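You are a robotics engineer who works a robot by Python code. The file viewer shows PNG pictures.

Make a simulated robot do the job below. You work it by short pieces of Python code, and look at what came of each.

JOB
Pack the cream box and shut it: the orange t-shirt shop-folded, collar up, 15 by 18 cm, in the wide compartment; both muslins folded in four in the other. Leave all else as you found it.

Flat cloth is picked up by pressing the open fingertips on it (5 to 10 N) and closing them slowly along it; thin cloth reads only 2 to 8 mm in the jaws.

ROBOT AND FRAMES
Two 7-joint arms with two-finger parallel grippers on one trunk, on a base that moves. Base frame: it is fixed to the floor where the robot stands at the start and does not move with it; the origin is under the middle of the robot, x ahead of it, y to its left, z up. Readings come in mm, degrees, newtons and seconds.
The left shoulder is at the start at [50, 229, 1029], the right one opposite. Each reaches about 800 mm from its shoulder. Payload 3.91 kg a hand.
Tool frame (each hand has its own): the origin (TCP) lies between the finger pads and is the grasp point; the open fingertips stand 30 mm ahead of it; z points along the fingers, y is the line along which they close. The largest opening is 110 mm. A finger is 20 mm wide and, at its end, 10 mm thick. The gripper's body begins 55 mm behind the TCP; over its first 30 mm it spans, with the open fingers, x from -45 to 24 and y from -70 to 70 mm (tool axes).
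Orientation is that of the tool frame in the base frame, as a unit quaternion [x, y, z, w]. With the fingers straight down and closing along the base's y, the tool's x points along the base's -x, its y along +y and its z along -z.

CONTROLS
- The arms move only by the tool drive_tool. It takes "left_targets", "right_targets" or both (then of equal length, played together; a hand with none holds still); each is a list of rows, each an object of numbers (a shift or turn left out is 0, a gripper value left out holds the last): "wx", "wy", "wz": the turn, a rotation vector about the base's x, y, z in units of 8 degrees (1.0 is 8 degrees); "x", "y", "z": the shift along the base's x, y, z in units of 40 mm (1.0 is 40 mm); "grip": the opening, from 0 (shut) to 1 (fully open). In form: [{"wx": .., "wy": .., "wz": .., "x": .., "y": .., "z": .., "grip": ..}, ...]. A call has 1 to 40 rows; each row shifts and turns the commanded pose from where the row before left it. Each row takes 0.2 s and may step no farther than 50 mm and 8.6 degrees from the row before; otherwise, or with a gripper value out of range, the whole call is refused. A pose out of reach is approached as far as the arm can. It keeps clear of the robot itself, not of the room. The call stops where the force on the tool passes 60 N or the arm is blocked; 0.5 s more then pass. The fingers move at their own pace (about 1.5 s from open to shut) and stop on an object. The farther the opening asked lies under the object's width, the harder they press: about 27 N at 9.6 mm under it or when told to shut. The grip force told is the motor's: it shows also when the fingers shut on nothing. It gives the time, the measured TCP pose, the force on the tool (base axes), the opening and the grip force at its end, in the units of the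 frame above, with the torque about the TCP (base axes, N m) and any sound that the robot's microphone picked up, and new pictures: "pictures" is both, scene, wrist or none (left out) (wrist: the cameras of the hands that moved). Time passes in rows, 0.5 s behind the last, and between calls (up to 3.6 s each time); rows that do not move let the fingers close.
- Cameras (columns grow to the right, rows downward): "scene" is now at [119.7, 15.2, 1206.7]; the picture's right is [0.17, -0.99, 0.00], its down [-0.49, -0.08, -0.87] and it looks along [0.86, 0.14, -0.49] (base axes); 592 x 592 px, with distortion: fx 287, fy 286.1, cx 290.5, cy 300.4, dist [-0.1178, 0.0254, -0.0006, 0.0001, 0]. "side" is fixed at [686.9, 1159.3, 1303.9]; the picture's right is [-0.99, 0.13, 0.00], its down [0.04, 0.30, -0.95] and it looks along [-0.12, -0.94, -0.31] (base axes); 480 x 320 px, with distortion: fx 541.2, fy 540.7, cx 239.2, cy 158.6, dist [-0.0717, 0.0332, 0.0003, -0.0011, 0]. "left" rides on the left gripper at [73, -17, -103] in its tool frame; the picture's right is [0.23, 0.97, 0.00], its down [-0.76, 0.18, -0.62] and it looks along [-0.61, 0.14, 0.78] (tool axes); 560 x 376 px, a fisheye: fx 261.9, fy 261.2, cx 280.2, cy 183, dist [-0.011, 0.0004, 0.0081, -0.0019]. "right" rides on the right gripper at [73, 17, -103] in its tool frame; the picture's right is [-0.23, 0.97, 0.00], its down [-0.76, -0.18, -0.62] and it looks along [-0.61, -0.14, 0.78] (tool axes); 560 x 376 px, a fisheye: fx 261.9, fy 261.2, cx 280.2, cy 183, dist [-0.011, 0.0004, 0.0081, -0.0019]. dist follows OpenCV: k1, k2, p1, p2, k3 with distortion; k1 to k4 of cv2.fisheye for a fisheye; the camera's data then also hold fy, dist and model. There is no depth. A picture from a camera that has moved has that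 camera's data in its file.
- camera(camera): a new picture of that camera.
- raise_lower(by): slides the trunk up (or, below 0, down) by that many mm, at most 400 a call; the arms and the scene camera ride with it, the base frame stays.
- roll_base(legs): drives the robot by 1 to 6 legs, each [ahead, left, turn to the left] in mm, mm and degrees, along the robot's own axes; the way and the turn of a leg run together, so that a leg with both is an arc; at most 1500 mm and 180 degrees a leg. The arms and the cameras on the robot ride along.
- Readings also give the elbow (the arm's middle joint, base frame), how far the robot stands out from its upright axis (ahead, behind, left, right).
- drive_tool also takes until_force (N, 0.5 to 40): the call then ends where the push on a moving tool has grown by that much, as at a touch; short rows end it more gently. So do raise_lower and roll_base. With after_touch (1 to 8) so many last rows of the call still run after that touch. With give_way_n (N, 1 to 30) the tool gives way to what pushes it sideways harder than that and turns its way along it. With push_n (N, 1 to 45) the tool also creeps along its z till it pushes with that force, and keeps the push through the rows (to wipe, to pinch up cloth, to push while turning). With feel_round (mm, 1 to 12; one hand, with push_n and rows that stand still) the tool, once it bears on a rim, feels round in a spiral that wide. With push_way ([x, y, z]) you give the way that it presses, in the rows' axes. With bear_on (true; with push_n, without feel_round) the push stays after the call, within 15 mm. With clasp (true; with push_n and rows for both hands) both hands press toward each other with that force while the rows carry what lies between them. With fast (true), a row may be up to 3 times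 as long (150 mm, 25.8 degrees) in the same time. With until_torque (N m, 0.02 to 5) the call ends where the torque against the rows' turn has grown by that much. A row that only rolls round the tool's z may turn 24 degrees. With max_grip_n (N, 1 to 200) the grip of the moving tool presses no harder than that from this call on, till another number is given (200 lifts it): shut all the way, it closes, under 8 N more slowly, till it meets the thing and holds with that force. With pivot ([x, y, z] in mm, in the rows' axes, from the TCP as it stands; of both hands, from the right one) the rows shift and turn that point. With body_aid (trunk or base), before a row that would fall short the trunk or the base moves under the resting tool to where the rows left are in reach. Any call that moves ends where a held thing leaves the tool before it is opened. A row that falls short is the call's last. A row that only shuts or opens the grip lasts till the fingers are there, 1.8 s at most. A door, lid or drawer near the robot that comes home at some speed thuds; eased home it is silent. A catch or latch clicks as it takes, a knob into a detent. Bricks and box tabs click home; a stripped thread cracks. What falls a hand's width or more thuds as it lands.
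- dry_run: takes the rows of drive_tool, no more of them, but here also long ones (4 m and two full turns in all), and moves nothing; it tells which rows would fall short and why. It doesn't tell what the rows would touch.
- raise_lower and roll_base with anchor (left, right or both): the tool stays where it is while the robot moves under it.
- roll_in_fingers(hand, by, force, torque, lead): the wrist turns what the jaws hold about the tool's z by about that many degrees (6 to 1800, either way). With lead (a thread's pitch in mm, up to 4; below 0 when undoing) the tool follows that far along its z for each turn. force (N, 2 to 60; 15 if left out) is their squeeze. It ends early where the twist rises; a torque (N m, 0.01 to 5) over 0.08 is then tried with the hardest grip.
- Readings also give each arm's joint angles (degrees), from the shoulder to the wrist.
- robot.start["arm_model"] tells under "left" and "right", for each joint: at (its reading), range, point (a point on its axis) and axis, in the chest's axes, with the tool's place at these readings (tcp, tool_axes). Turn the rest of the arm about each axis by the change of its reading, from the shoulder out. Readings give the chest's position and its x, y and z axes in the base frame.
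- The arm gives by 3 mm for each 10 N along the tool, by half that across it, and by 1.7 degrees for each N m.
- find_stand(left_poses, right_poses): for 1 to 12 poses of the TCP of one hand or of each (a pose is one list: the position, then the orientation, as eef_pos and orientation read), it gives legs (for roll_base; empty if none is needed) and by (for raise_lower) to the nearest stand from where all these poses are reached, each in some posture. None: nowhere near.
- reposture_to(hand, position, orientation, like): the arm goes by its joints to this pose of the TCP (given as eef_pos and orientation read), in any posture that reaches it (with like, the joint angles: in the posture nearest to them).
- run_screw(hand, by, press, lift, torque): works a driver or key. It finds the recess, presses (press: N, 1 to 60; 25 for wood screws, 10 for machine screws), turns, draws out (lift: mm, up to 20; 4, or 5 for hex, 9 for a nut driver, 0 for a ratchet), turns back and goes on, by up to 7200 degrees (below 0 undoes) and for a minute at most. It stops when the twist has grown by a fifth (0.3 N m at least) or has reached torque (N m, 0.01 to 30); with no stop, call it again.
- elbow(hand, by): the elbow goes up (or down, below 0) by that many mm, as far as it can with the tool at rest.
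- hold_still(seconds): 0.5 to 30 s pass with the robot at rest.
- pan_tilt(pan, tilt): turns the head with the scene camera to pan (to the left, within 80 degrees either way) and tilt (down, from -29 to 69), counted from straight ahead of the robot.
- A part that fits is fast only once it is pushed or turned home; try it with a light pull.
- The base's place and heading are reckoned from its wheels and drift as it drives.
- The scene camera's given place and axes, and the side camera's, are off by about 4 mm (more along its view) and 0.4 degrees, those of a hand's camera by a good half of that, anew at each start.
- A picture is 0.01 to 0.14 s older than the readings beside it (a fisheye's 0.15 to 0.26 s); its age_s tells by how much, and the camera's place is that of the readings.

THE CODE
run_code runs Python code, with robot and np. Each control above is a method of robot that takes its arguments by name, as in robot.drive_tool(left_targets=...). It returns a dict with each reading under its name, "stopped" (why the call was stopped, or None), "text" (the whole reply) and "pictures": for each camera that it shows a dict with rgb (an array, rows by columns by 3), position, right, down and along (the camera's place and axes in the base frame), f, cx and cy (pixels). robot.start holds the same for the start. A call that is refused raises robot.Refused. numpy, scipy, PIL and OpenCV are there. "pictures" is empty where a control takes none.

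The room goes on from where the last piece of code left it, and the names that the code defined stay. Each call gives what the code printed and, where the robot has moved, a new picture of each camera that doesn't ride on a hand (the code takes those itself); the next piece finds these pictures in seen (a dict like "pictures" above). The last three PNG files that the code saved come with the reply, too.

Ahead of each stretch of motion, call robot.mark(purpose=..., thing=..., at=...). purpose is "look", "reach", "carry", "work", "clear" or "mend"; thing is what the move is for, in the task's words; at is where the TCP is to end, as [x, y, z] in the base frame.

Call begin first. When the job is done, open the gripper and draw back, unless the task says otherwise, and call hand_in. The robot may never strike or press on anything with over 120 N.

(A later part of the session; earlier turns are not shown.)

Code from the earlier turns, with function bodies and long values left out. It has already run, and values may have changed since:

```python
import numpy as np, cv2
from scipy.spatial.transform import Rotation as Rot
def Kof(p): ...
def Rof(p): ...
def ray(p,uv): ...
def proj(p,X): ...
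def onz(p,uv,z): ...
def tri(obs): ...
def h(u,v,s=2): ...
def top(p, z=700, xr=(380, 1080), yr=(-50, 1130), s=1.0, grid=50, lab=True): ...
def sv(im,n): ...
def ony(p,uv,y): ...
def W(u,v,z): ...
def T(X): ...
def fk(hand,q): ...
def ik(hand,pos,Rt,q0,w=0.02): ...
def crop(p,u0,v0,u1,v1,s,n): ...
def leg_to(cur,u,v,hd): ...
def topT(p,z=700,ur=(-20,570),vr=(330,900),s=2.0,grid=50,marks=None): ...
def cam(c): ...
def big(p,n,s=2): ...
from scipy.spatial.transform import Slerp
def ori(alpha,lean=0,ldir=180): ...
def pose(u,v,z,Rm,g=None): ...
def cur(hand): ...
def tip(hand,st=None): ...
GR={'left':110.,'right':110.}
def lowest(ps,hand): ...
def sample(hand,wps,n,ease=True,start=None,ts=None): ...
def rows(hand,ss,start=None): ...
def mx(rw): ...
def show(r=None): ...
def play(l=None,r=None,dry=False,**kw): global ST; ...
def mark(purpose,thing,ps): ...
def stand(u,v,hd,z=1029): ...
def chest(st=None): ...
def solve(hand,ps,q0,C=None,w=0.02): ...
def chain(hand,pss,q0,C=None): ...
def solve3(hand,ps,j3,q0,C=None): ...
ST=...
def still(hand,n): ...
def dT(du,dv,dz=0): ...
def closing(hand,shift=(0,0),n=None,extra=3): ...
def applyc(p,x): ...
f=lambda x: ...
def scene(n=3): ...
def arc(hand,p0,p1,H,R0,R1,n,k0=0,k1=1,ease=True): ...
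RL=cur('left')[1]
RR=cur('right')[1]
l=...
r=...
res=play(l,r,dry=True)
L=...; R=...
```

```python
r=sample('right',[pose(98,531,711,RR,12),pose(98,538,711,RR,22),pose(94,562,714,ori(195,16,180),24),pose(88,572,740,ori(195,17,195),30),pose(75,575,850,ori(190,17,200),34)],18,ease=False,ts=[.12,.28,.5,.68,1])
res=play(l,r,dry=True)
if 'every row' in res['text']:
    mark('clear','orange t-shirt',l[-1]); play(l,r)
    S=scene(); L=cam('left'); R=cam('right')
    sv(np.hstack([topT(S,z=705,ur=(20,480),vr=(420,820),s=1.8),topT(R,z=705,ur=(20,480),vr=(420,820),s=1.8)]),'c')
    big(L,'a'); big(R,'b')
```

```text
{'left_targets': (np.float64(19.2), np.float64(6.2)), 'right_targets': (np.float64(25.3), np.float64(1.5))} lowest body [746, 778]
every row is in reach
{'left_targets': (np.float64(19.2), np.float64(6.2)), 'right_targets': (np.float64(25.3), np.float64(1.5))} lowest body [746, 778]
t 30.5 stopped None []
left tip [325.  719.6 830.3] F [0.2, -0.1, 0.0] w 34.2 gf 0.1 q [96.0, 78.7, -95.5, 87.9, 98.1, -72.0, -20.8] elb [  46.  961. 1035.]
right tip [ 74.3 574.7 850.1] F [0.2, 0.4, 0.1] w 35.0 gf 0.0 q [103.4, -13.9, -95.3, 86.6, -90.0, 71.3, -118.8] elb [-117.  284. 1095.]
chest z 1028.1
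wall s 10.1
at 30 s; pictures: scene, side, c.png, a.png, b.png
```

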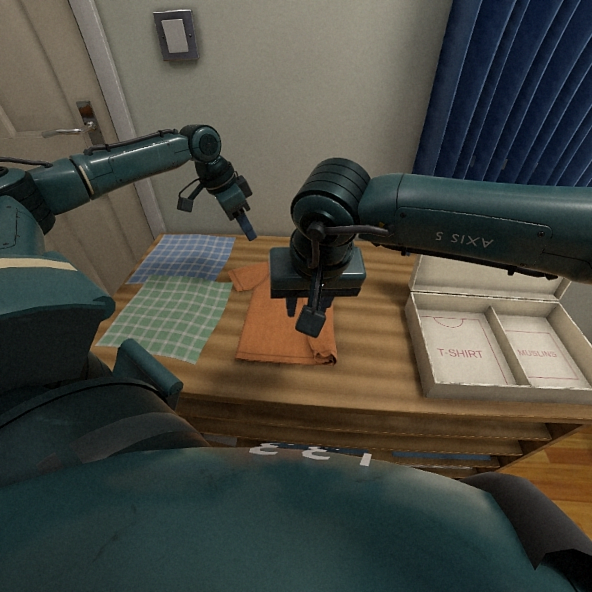

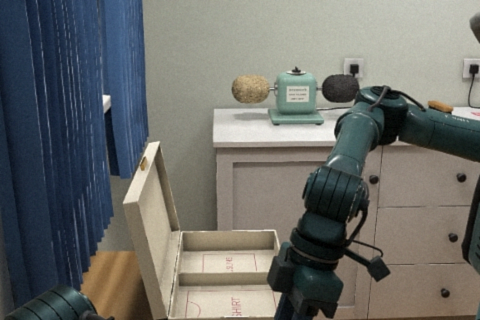

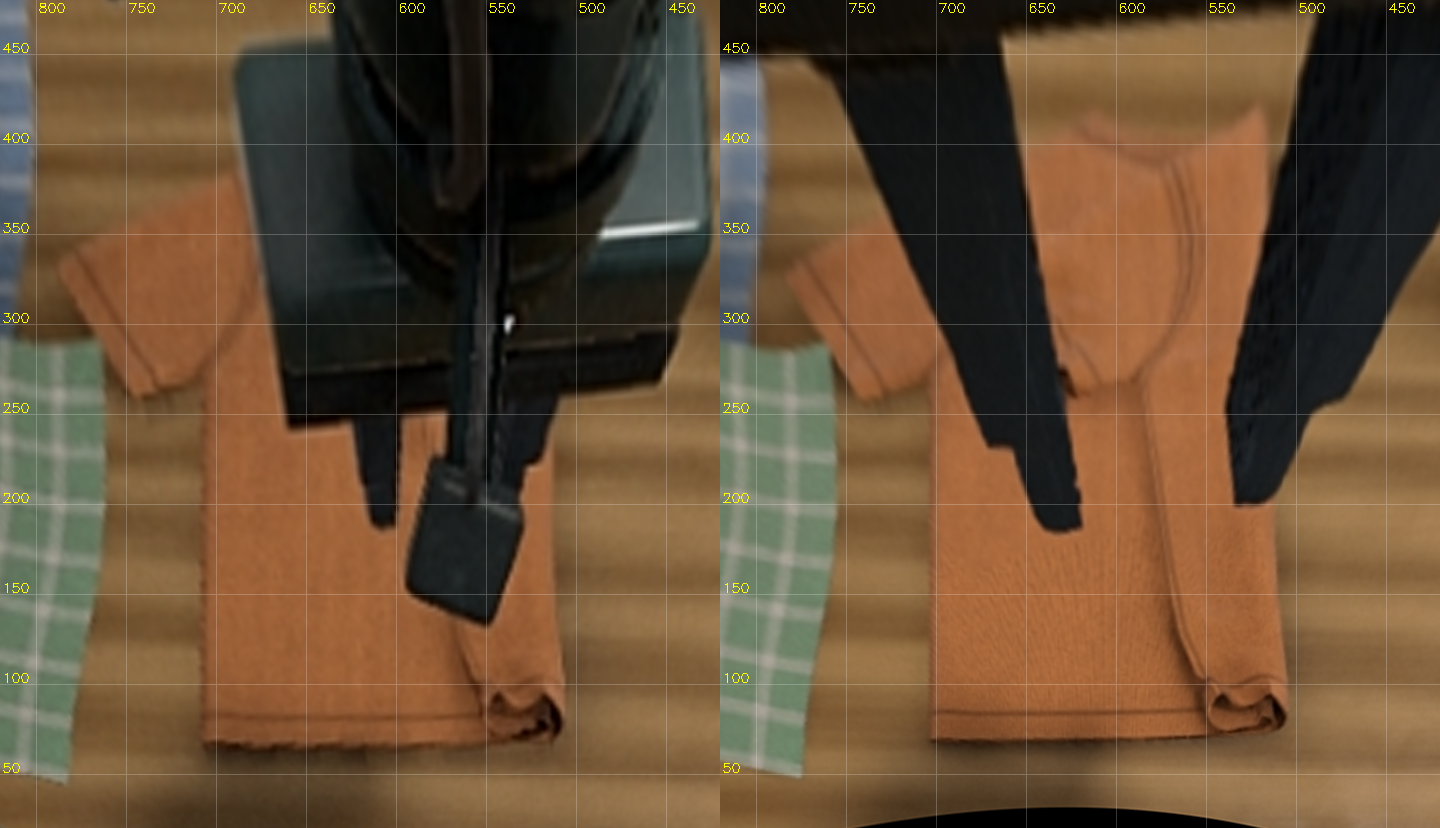

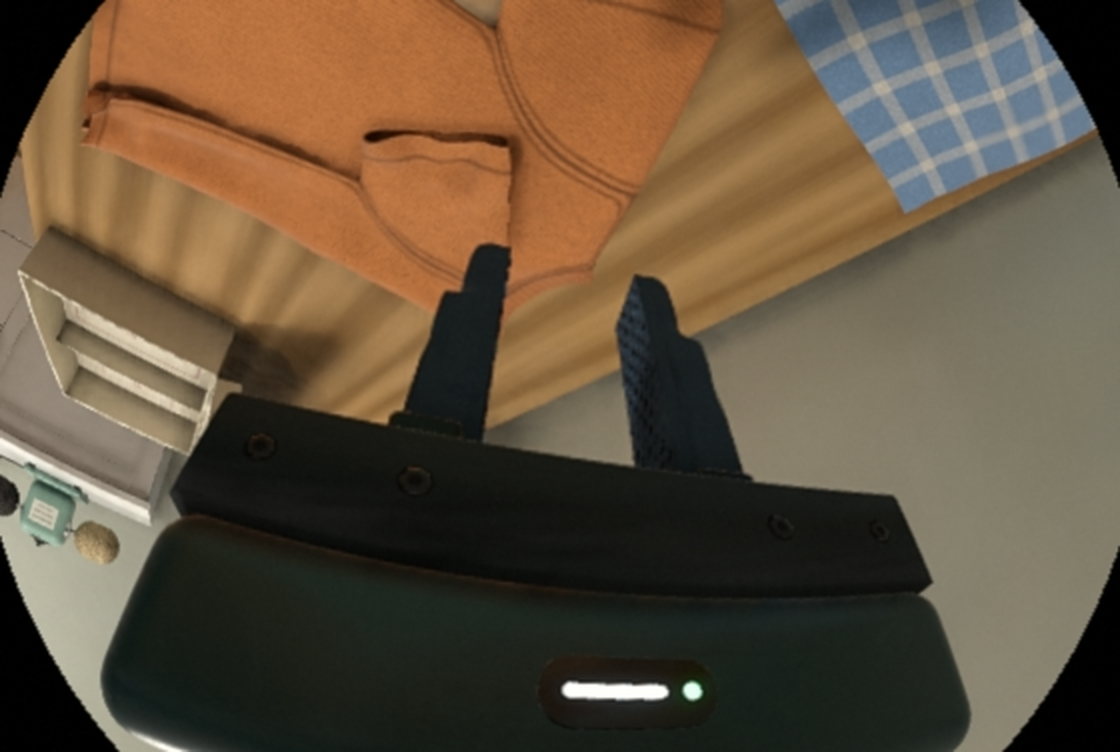

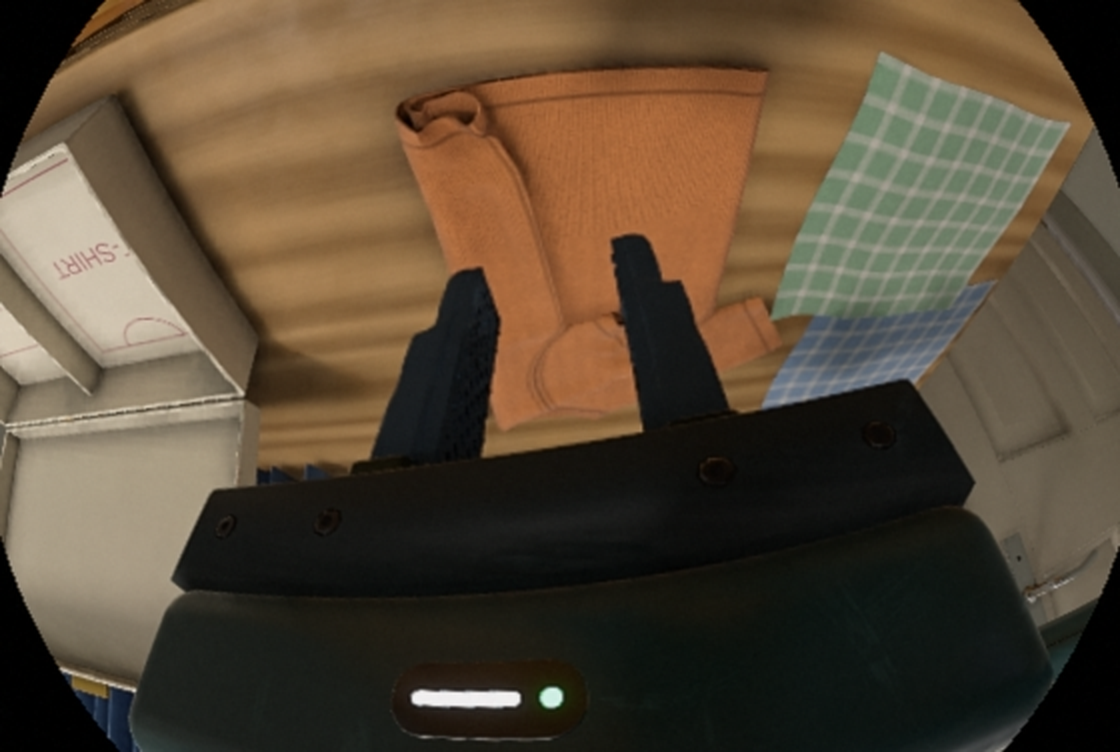

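```python
L4,R4,S4=L,R,S
sv(np.hstack([topT(L,z=705,ur=(40,450),vr=(470,810),s=2.2,grid=20),topT(R,z=705,ur=(40,450),vr=(470,810),s=2.2,grid=20)]),'a')
crop(R,185,30,275,100,10,'b')
print('armpit',T(tri([(L,h(361,186)),(R,h(566,326))])[0]),'cuff bottom',T(tri([(L,h(364,137)),(R,h(619,315))])[0]))
print('left armpit',T(tri([(L,h(497,27)),(R,h(716,309))])[0]))
```

```text
armpit [274.65458815 586.97952026 702.2       ] cuff bottom [259.28207451 626.02648972 709.7       ]
left armpit [278.64360519 711.78155447 695.5       ]
at 30 s; pictures: a.png, b.png
```

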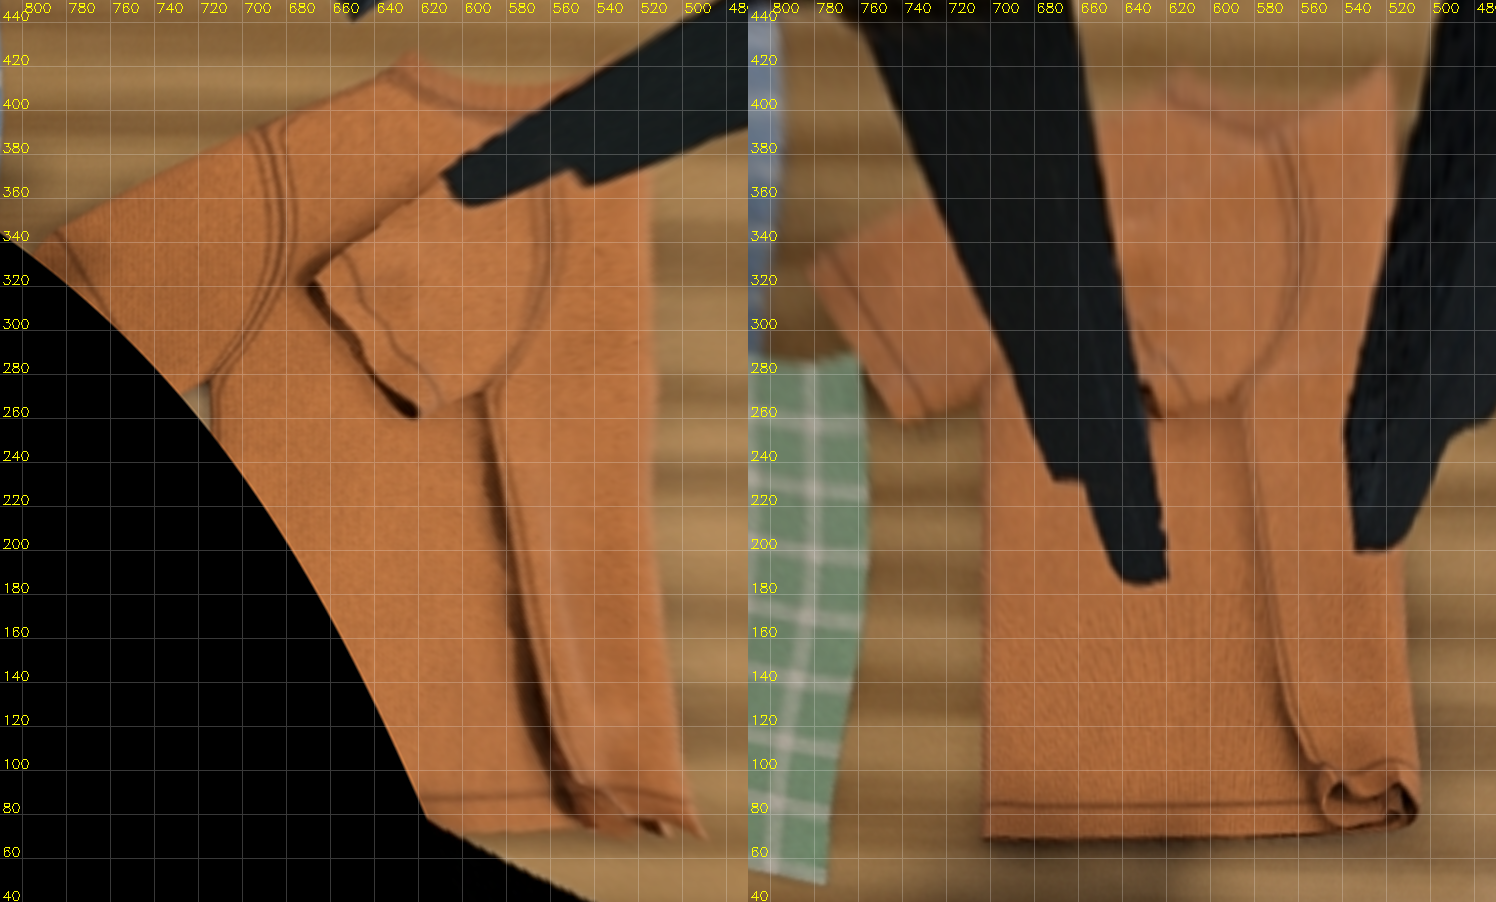

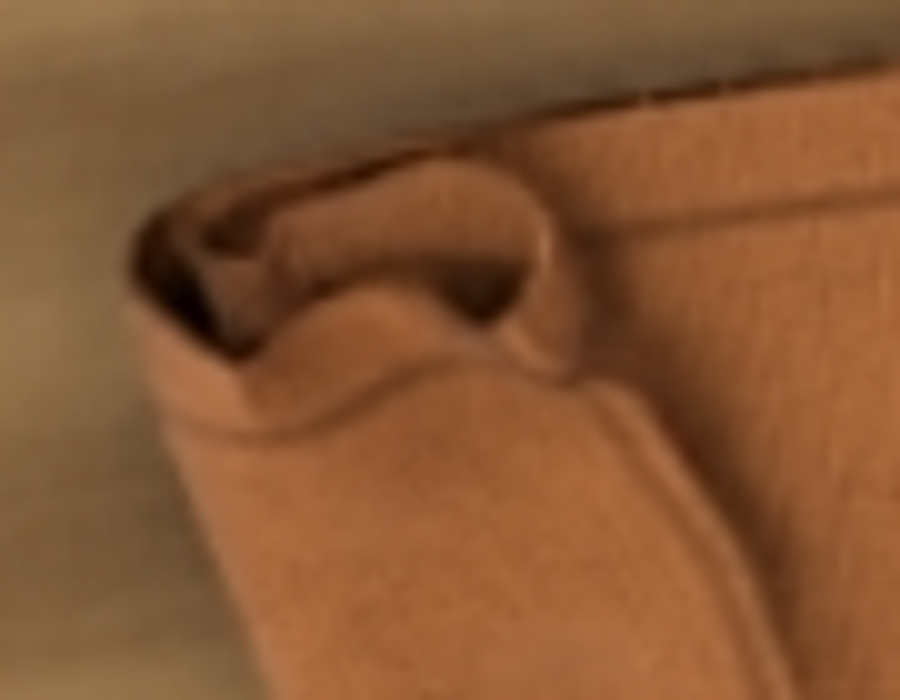

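```python
for (sv_,hd) in ((625,-10),(650,-14)):
    C=stand(-330,sv_,hd); print('stand',sv_,hd)
    chain('left',[pose(322,772,705,ori(90,15,90)),pose(322,662,790,ori(90,12,180)),pose(322,603,720,ori(90,28,225)),pose(322,560,740,ori(90,30,215))],ST['left_joint angles'],C)
    chain('right',[pose(100,690,703,ori(180,20,180)),pose(100,625,712,ori(180,30,225))],ST['right_joint angles'],C)
    print(' hem fold')
    chain('left',[pose(90,635,705,ori(90,20,90)),pose(350,635,720,ori(90,30,150))],ST['left_joint angles'],C)
    chain('right',[pose(90,535,705,ori(270,20,270)),pose(350,535,720,ori(270,38,200))],ST['right_joint angles'],C)
    print(' box')
    chain('right',[pose(205,250,890,ori(180,0)),pose(45,250,720,ori(180,10,180))],ST['right_joint angles'],C)
```

```text
stand 625 -10
left [ 80.  32. -93.  48. 103. -72. -68.] err 0.0 elb [ 50. 940. 980.] wrist [322. 829. 918.] d 574
left [  92.   20. -100.   60.   87.  -76.  -39.] err 0.0 elb [  68.  876. 1038.] wrist [ 276.  662. 1005.] d 548
left [  85.   -5. -111.   36.   76.  -78.  -32.] err 0.0 elb [ 51. 741. 994.] wrist [249. 530. 914.] d 592
left [  86.  -10. -111.   35.   74.  -77.  -29.] err 0.0 elb [  43.  720. 1002.] wrist [232. 497. 931.] d 594
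right [  90.  -11. -112.   86. -110.   68.  -85.] err 0.0 elb [ -11.  414. 1023.] wrist [ 25. 690. 910.] d 472
right [  87.   16. -111.  106. -123.   48.  -85.] err 0.0 elb [ -35.  271. 1008.] wrist [ 22. 547. 903.] d 397
 hem fold
left [  80.   43. -100.  112.   80.  -57.  -10.] err 0.0 elb [ 25. 995. 984.] wrist [ 90. 710. 912.] d 375
left [  83.   25. -100.   67.   74.  -48.  -31.] err 0.0 elb [ 60. 906. 988.] wrist [255. 690. 911.] d 532
right [ 115.    9. -146.  110. -101.   14. -171.] err 48.9 elb [ -44.  306. 1142.] wrist [ 31. 467. 900.] d 382
right [  99.   -4. -146.   62. -115.   13. -171.] err 29.9 elb [ -12.  368. 1062.] wrist [191. 488. 875.] d 543
 box
right [ 102.   34.  -98.   59.  -81.   94. -165.] err 0.0 elb [ -89.  191. 1084.] wrist [ 205.  250. 1110.] d 550
right [  88.   68. -106.  113. -104.   67. -141.] err 0.0 elb [-235.   92. 1020.] wrist [  7. 250. 937.] d 368
stand 650 -14
left [ 80.  37. -94.  55. 103. -70. -62.] err 0.0 elb [ 62. 966. 983.] wrist [322. 829. 918.] d 560
left [  93.   23. -101.   63.   87.  -76.  -35.] err 0.0 elb [  83.  889. 1040.] wrist [ 276.  662. 1005.] d 541
left [  85.   -3. -111.   38.   76.  -79.  -29.] err 0.0 elb [ 63. 752. 996.] wrist [249. 530. 914.] d 590
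left [  86.   -8. -111.   36.   74.  -78.  -26.] err 0.0 elb [  54.  728. 1003.] wrist [232. 497. 931.] d 593
right [  90.  -11. -112.   87. -110.   67.  -88.] err 0.0 elb [ -26.  416. 1023.] wrist [ 25. 690. 910.] d 469
right [  87.   16. -111.  105. -120.   46.  -91.] err 0.0 elb [ -59.  278. 1008.] wrist [ 22. 547. 903.] d 403
 hem fold
left [  80.   44. -100.  113.   78.  -57.   -5.] err 0.0 elb [ 48. 999. 983.] wrist [ 90. 710. 912.] d 369
left [  83.   28. -101.   70.   72.  -49.  -26.] err 0.0 elb [ 76. 919. 990.] wrist [255. 690. 911.] d 524
right [ 114.    8. -146.  109. -104.   13. -171.] err 57.0 elb [ -65.  316. 1141.] wrist [ 22. 471. 898.] d 386
right [  98.   -6. -146.   60. -117.   10. -171.] err 36.6 elb [ -29.  382. 1055.] wrist [183. 489. 871.] d 549
 box
right [  97.   27.  -87.   50.  -90.   99. -171.] err 2.1 elb [ -93.  226. 1064.] wrist [ 203.  251. 1110.] d 570
right [  79.   64.  -93.  108. -104.   70. -148.] err 0.0 elb [-256.  117.  998.] wrist [  7. 250. 937.] d 393
at 30 s; pictures: none, as the robot has not moved
```

```python
leg=leg_to(ST['robot x, y, heading'],-332,625,-10); print(leg)
mark('reach','orange t-shirt',cur('left'))
ST=robot.roll_base(legs=[leg],anchor='both'); show(); print(ST['robot x, y, heading'],T(ST['robot x, y, heading'][:2]))
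ST=robot.pan_tilt(pan=6,tilt=45)
S=scene(); L=cam('left'); R=cam('right')
sv(np.hstack([topT(L,z=703,ur=(40,450),vr=(470,810),s=2.2,grid=20),topT(R,z=703,ur=(40,450),vr=(470,810),s=2.2,grid=20)]),'a')
sv(topT(S,z=703,ur=(-20,540),vr=(100,1100),s=1.3),'b')
```

```text
[-12.97848944171628, 51.663506239305306, 20.799999999999997]
t 34.0 stopped None []
left tip [327.2 709.1 830. ] F [0.4, 0.1, 0.3] w 34.2 gf 0.0 q [94.1, 36.0, -96.1, 66.0, 101.7, -69.4, -21.3] elb [  50.  955. 1046.]
right tip [ 74.9 567.8 849.4] F [0.1, 0.5, 0.3] w 35.0 gf 0.0 q [105.7, 18.4, -99.9, 112.2, -93.9, 72.4, -104.7] elb [ -55.  258. 1107.]
chest z 1029.1
[157.1, 662.9, -16.0] [-330.23531846  627.0769127 ]
at 35 s; pictures: scene, side, a.png, b.png
```

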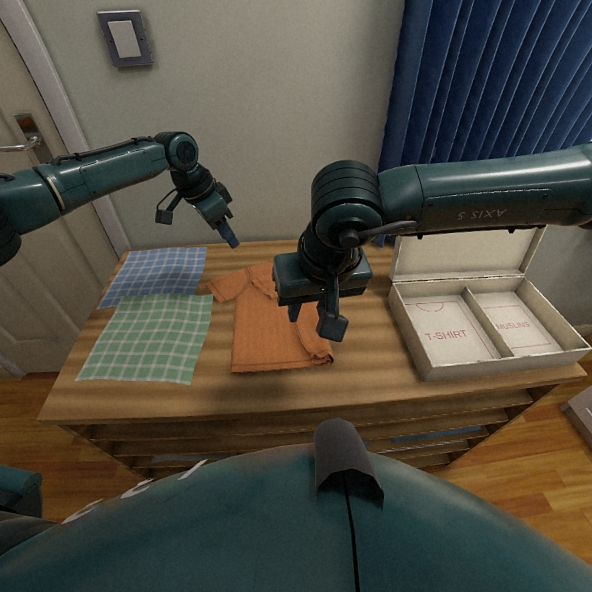

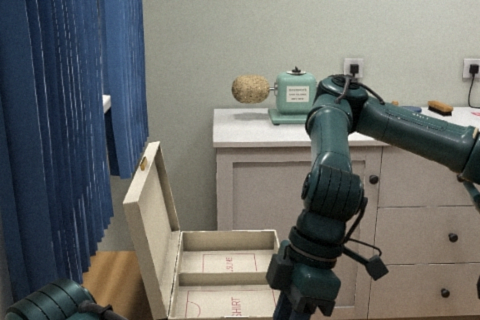

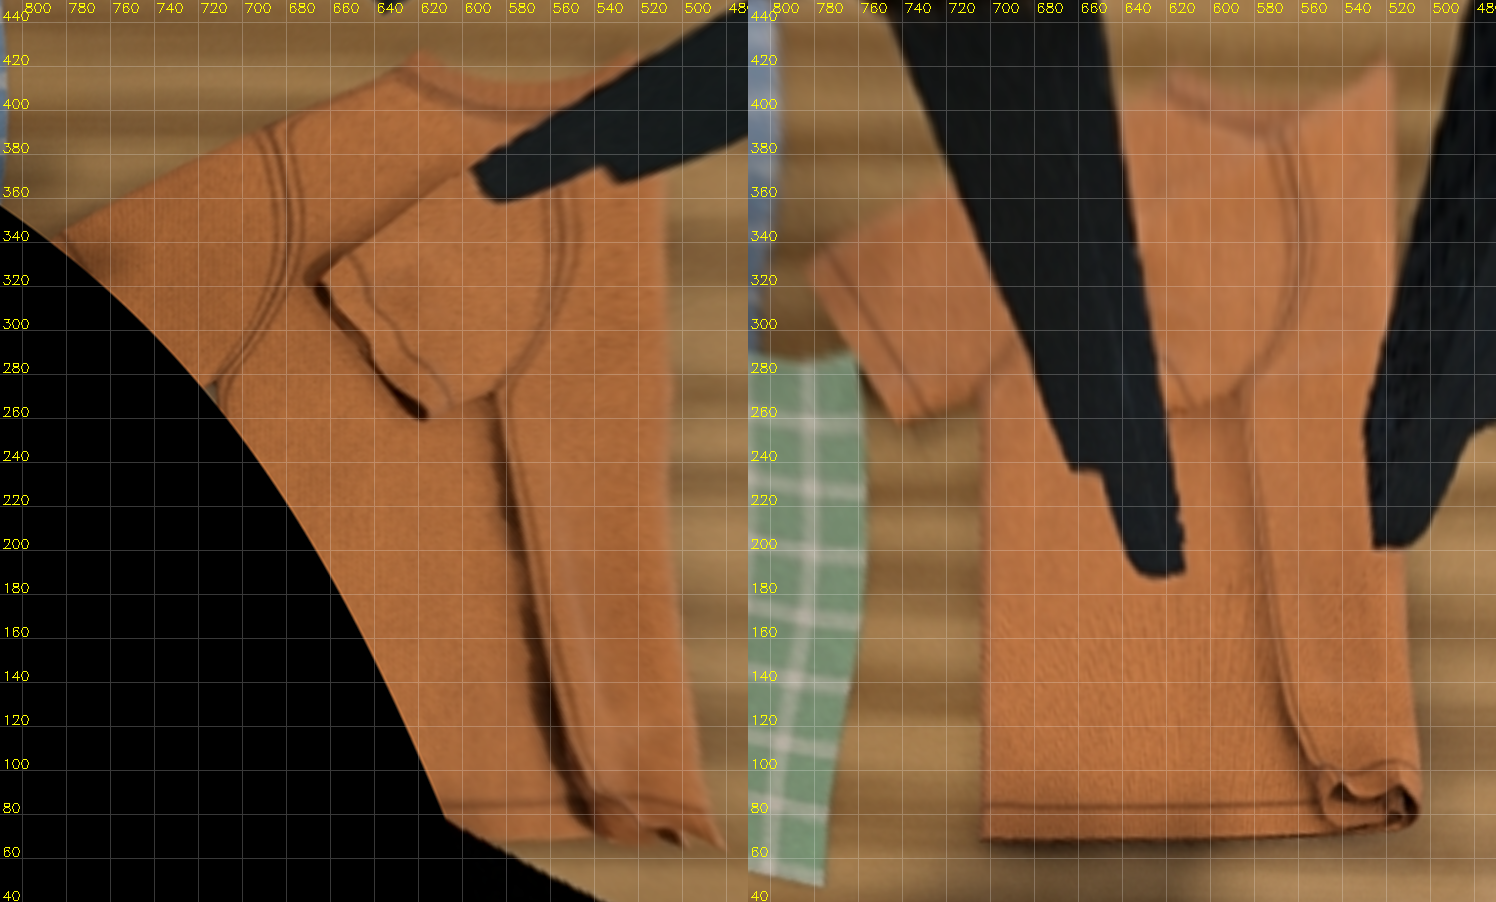

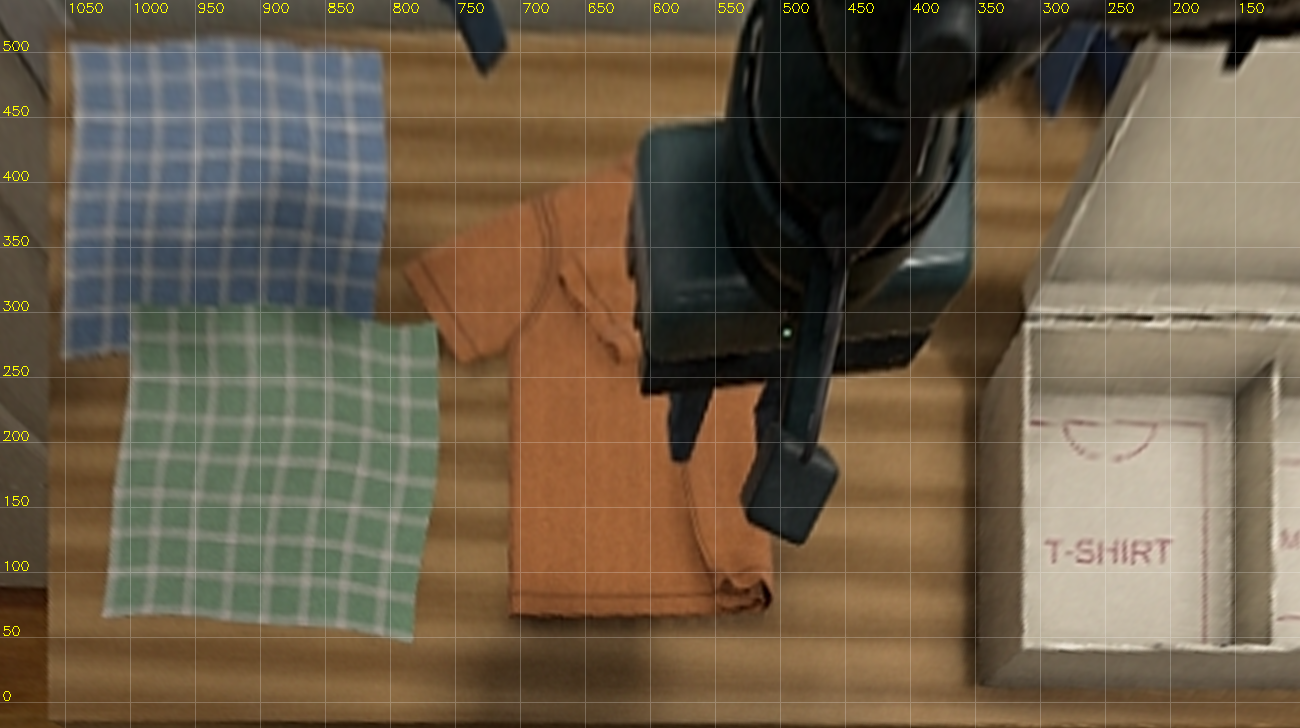

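```python
OL=ori(90,10,90); OR=ori(180,20,180)
hl=pose(325,757,740,OL,30); hr=pose(102,691,740,OR,26)
l=sample('left',[hl],10); r=sample('right',[pose(95,665,785,OR),hr],10)
l2=l+[pose(325,757,703,OL),pose(325,662,790,ori(90,12,180)),pose(325,603,720,ori(90,30,215)),pose(325,560,735,ori(90,33,210))]
r2=r+[pose(102,680,703,OR),pose(102,652,725,OR),pose(102,625,712,ori(180,30,225)),pose(102,595,715,ori(180,30,225))]
res=play(l2,r2,dry=True)
if 'every row' in res['text']:
    mark('reach','orange t-shirt',hl); play(l,r)
    L=cam('left'); R=cam('right')
    sv(np.hstack([topT(L,z=701,ur=(220,440),vr=(620,840),s=3,grid=20),topT(R,z=701,ur=(20,240),vr=(560,780),s=3,grid=20)]),'c'); big(L,'a'); big(R,'b')
```

```text
{'left_targets': (np.float64(132.7), np.float64(21.3)), 'right_targets': (np.float64(40.6), np.float64(21.1))} lowest body [752, 752]
every row is in reach
{'left_targets': (np.float64(15.5), np.float64(4.9)), 'right_targets': (np.float64(26.8), np.float64(2.3))} lowest body [820, 812]
t 37.9 stopped None []
left tip [325.4 757.2 739.7] F [0.1, 0.2, 0.2] w 30.2 gf 0.0 q [85.0, 30.4, -95.7, 49.3, 101.1, -76.3, -61.7] elb [  59.  925. 1003.]
right tip [101.9 691.8 740.1] F [-0.2, 0.6, 0.3] w 25.9 gf 0.1 q [94.4, -11.1, -109.0, 87.0, -105.8, 70.2, -87.1] elb [ -15.  411. 1045.]
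chest z 1029.1
wall s 1.3
at 38 s; pictures: scene, side, c.png, a.png, b.png
```

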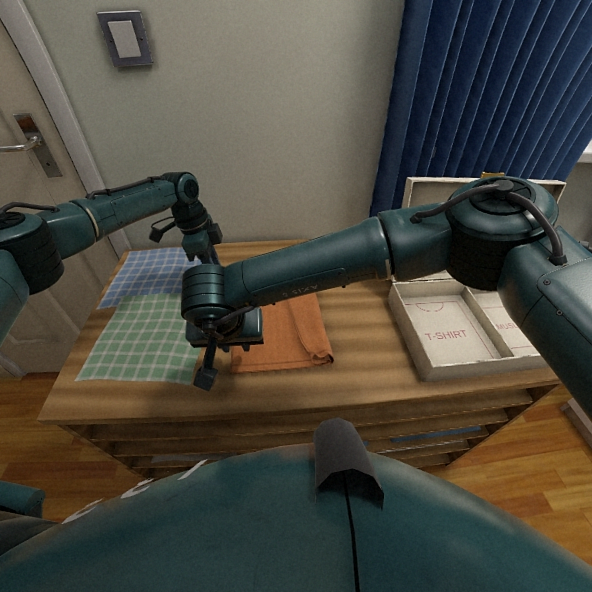

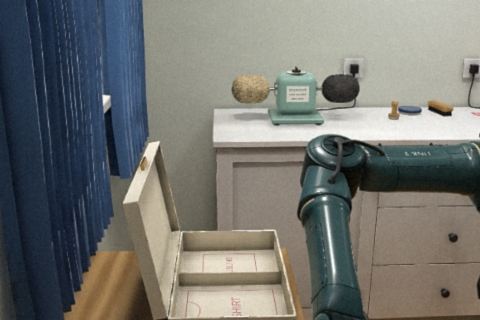

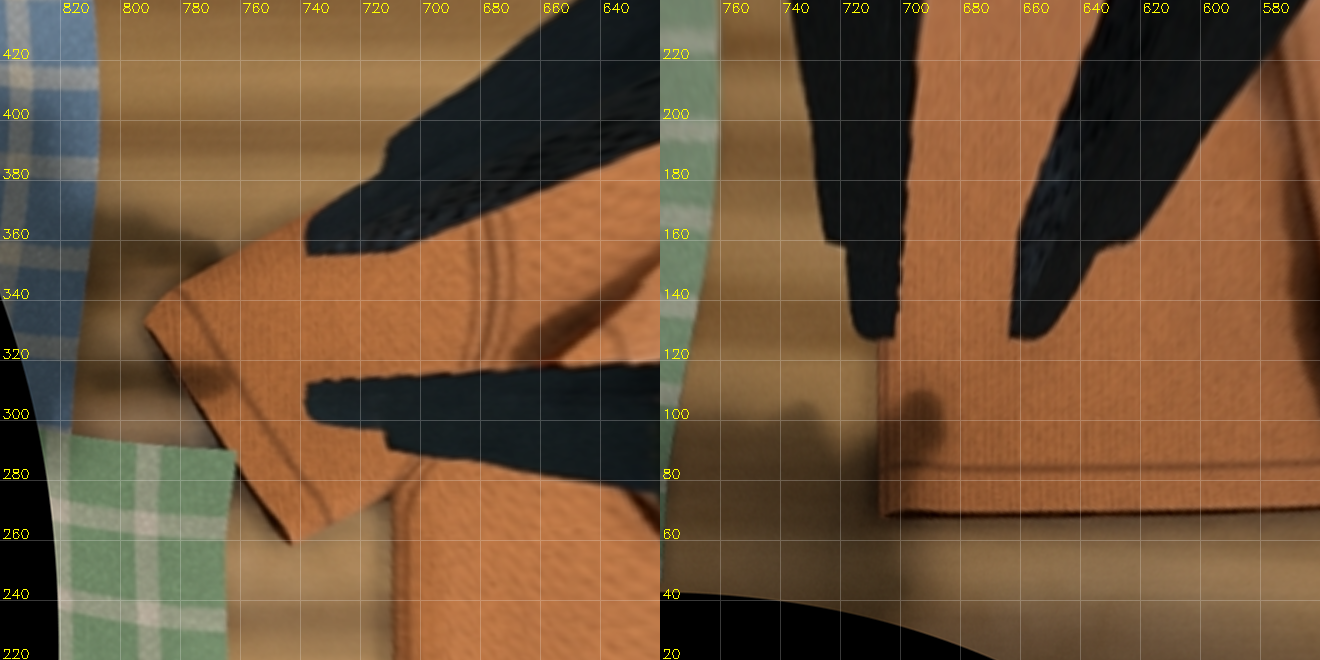

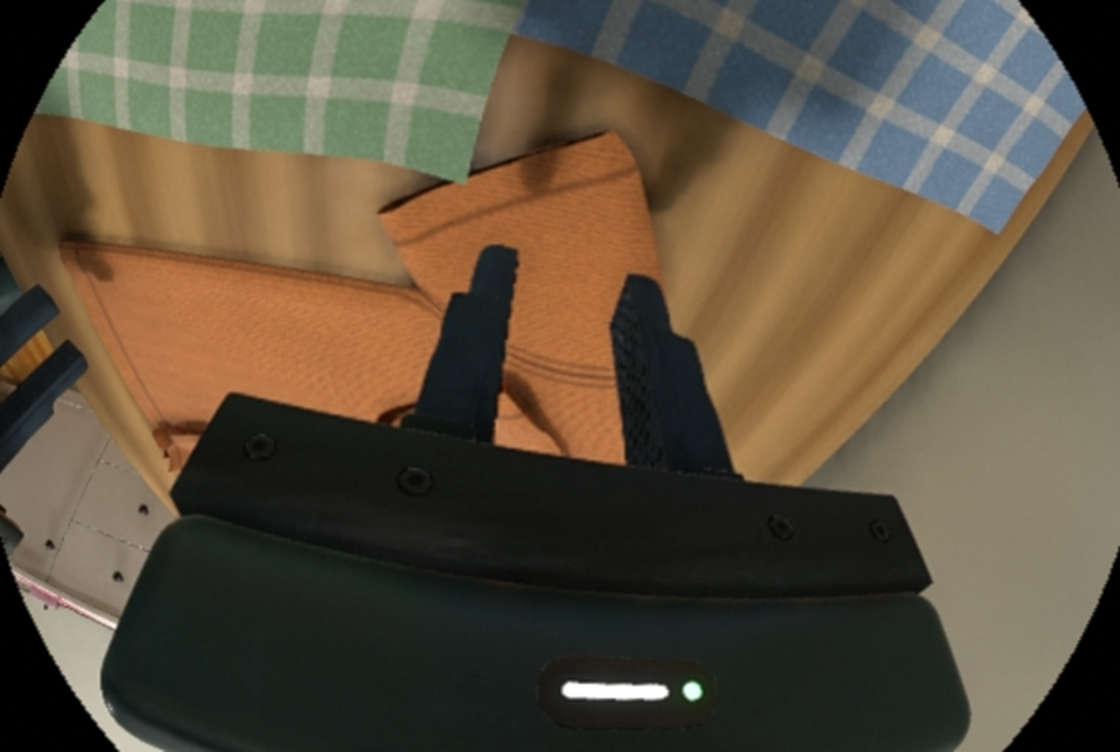

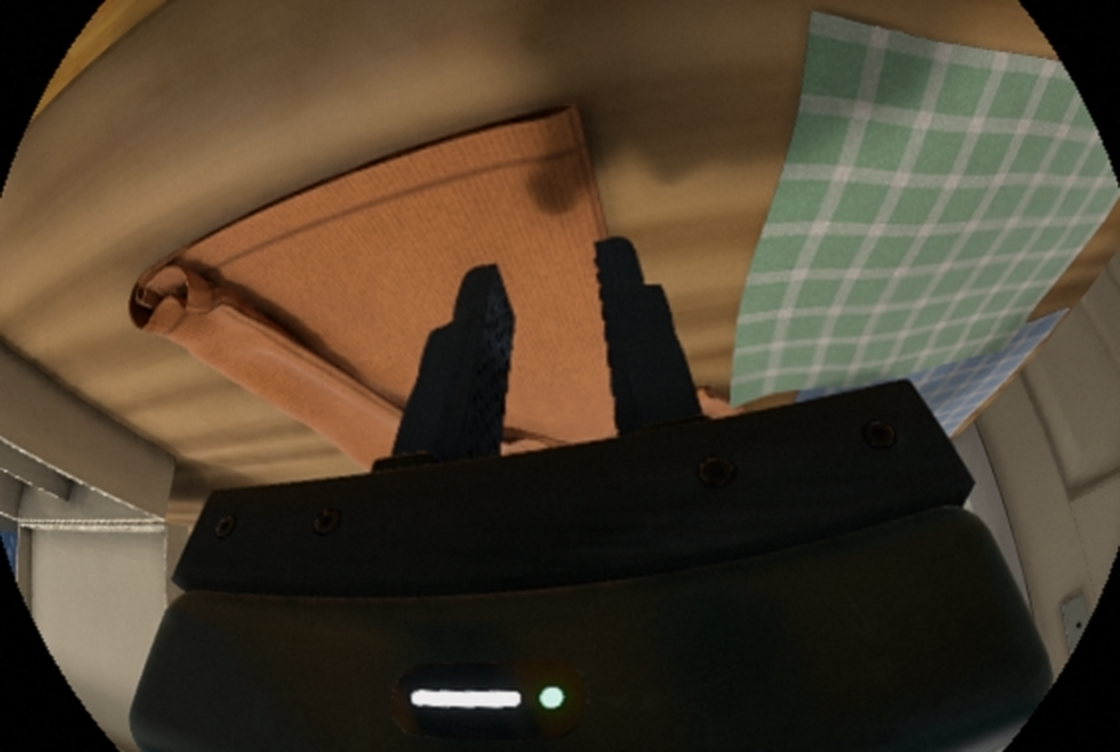

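```python
def pinch(lt=None,rt=None,lsh=(0,0),rsh=(0,0),push=7,nst=6,thing='orange t-shirt',nd=4):
    a={}
    mark('reach',thing,lt or rt)
    play(sample('left',[lt],nd) if lt else None,sample('right',[rt],nd) if rt else None)
    n=int(min([GR[hd] for hd,t in(('left',lt),('right',rt)) if t])//4.2)
    l=still('left',nst)+closing('left',lsh,n) if lt else None
    r=still('right',nst)+closing('right',rsh,n) if rt else None
    return play(l,r,push_n=push,push_way=[0,0,-1])
pinch(pose(326,755,712,OL),pose(102,692,712,OR),rsh=(0,-11))
L=cam('left'); R=cam('right')
sv(np.hstack([topT(L,z=701,ur=(220,440),vr=(620,840),s=3,grid=20),topT(R,z=701,ur=(20,240),vr=(480,740),s=3,grid=20)]),'c'); big(L,'a'); big(R,'b')
```

```text
{'left_targets': (np.float64(9.6), np.float64(0.1)), 'right_targets': (np.float64(9.7), np.float64(0.1))} lowest body [792, 784]
t 39.0 stopped None []
left tip [325.9 755.4 712.7] F [0.4, 0.1, 0.4] w 30.2 gf 0.0 q [83.1, 29.2, -97.9, 47.6, 102.2, -72.7, -63.2] elb [ 59. 919. 993.]
right tip [102.1 691.3 712. ] F [0.2, 0.5, 0.5] w 25.9 gf 0.1 q [91.4, -11.9, -111.6, 85.0, -107.8, 68.1, -86.8] elb [ -15.  414. 1029.]
chest z 1029.0
wall s 1.4
{'left_targets': (np.float64(0.0), np.float64(0.0)), 'right_targets': (np.float64(1.8), np.float64(0.0))} lowest body [792, 784]
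t 42.2 stopped None []
left tip [325.8 754.3 704.1] F [-1.4, 0.0, 6.8] w 3.0 gf 26.8 q [81.9, 28.7, -97.3, 46.5, 102.0, -71.9, -63.9] elb [ 60. 918. 987.]
right tip [101.4 682.2 703.3] F [0.7, 2.4, 6.4] w 1.9 gf 27.3 q [90.7, -10.5, -112.7, 86.3, -109.1, 66.9, -86.1] elb [ -15.  406. 1025.]
chest z 1028.6
wall s 21.7
at 42 s; pictures: scene, side, c.png, a.png, b.png
```

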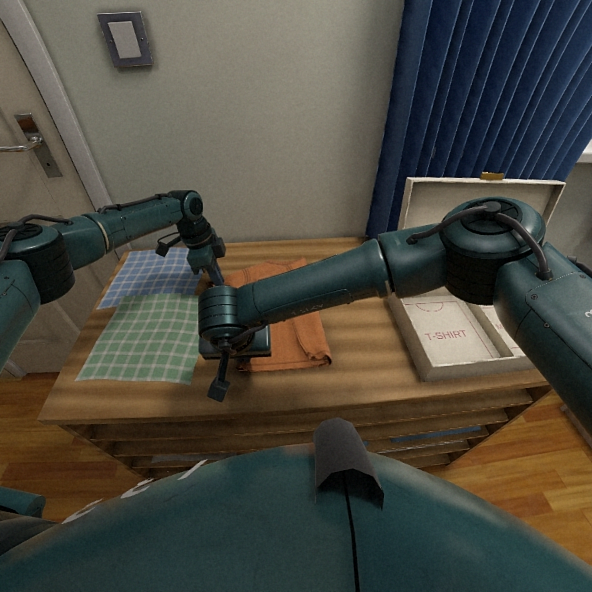

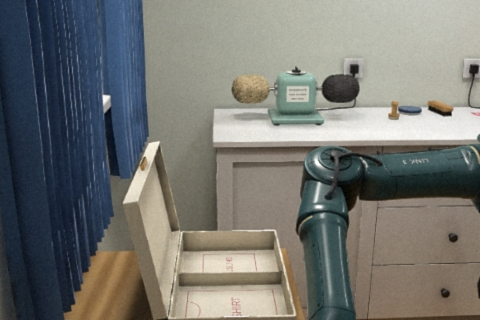

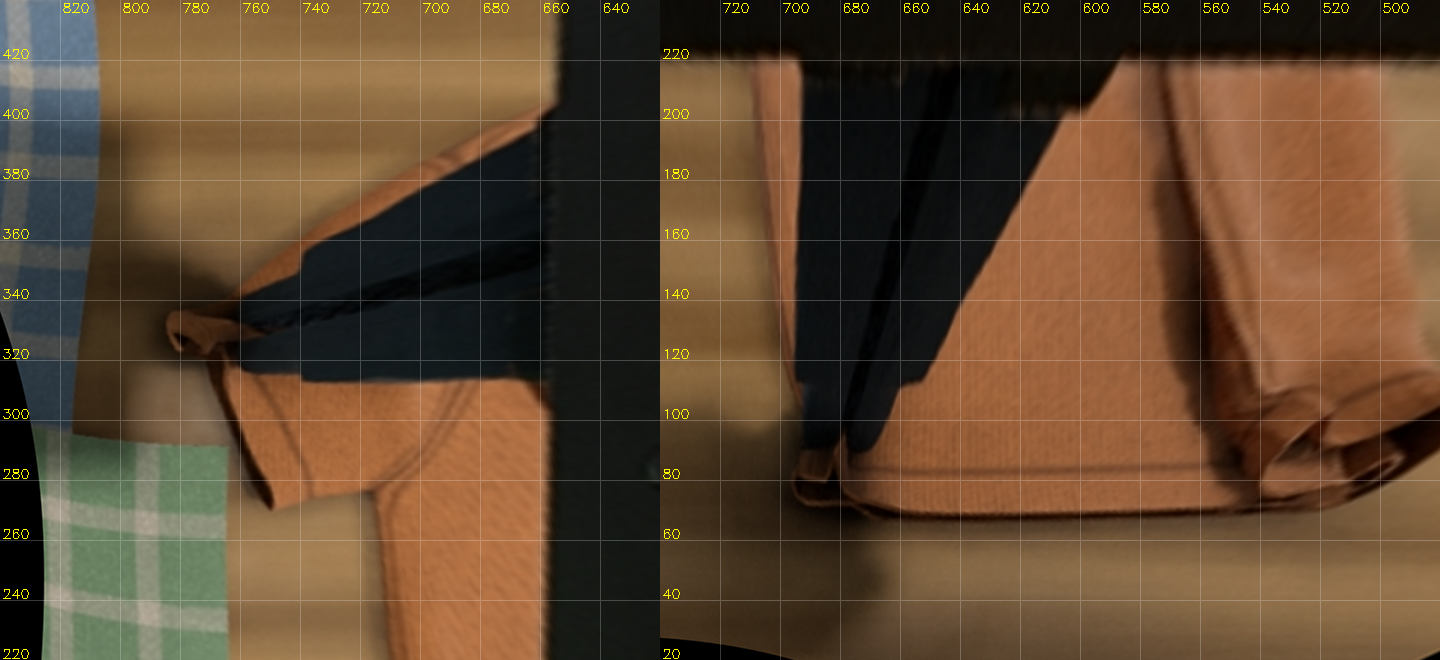

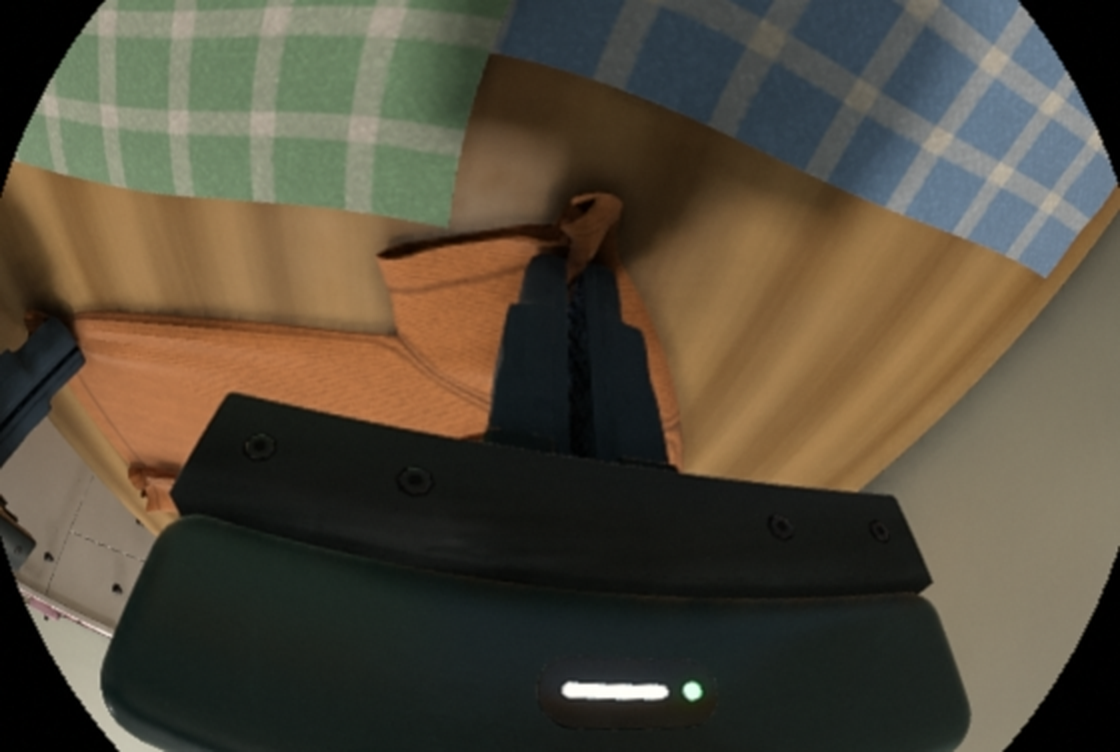

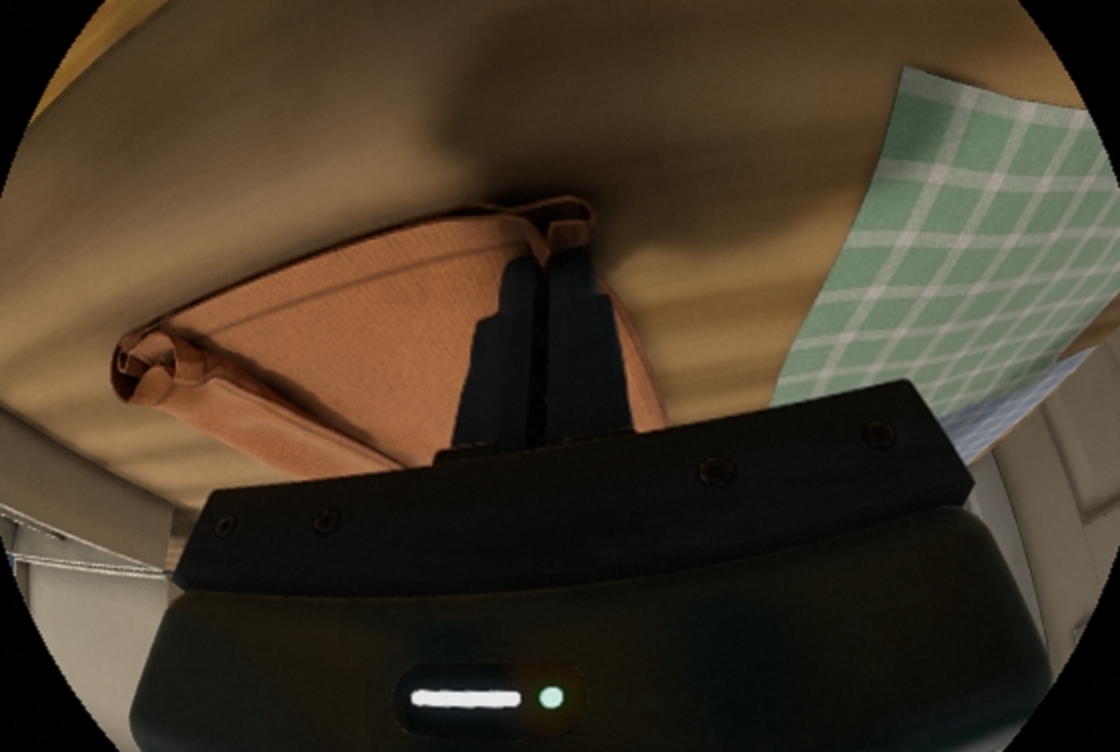

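```python
l=arc('left',tip('left'),(326,604,728),62,cur('left')[1],ori(90,30,220),18)
r=arc('right',tip('right'),(98,624,717),20,cur('right')[1],ori(180,30,228),18)
res=play(l,r,dry=True)
if 'every row' in res['text']:
    mark('work','orange t-shirt',l[-1]); play(l,r)
    L=cam('left'); R=cam('right')
    sv(np.hstack([topT(L,z=706,ur=(40,450),vr=(470,760),s=2.2,grid=20),topT(R,z=706,ur=(40,450),vr=(470,760),s=2.2,grid=20)]),'c')
    big(L,'a'); big(R,'b')
```

```text
{'left_targets': (np.float64(18.4), np.float64(3.1)), 'right_targets': (np.float64(7.6), np.float64(1.8))} lowest body [760, 757]
every row is in reach
{'left_targets': (np.float64(18.4), np.float64(3.1)), 'right_targets': (np.float64(7.6), np.float64(1.8))} lowest body [760, 757]
t 46.2 stopped None []
left tip [326.  604.8 724.7] F [-0.5, 0.4, 0.3] w 3.0 gf 26.4 q [87.3, -1.8, -114.0, 43.5, 75.1, -76.7, -27.4] elb [  59.  755. 1004.]
right tip [ 98.4 622.4 713.4] F [0.7, -0.1, 0.4] w 1.9 gf 26.7 q [88.5, 15.8, -111.2, 105.8, -119.7, 46.2, -87.6] elb [ -40.  268. 1011.]
chest z 1026.3
wall s 19.7
at 46 s; pictures: scene, side, c.png, a.png, b.png
```

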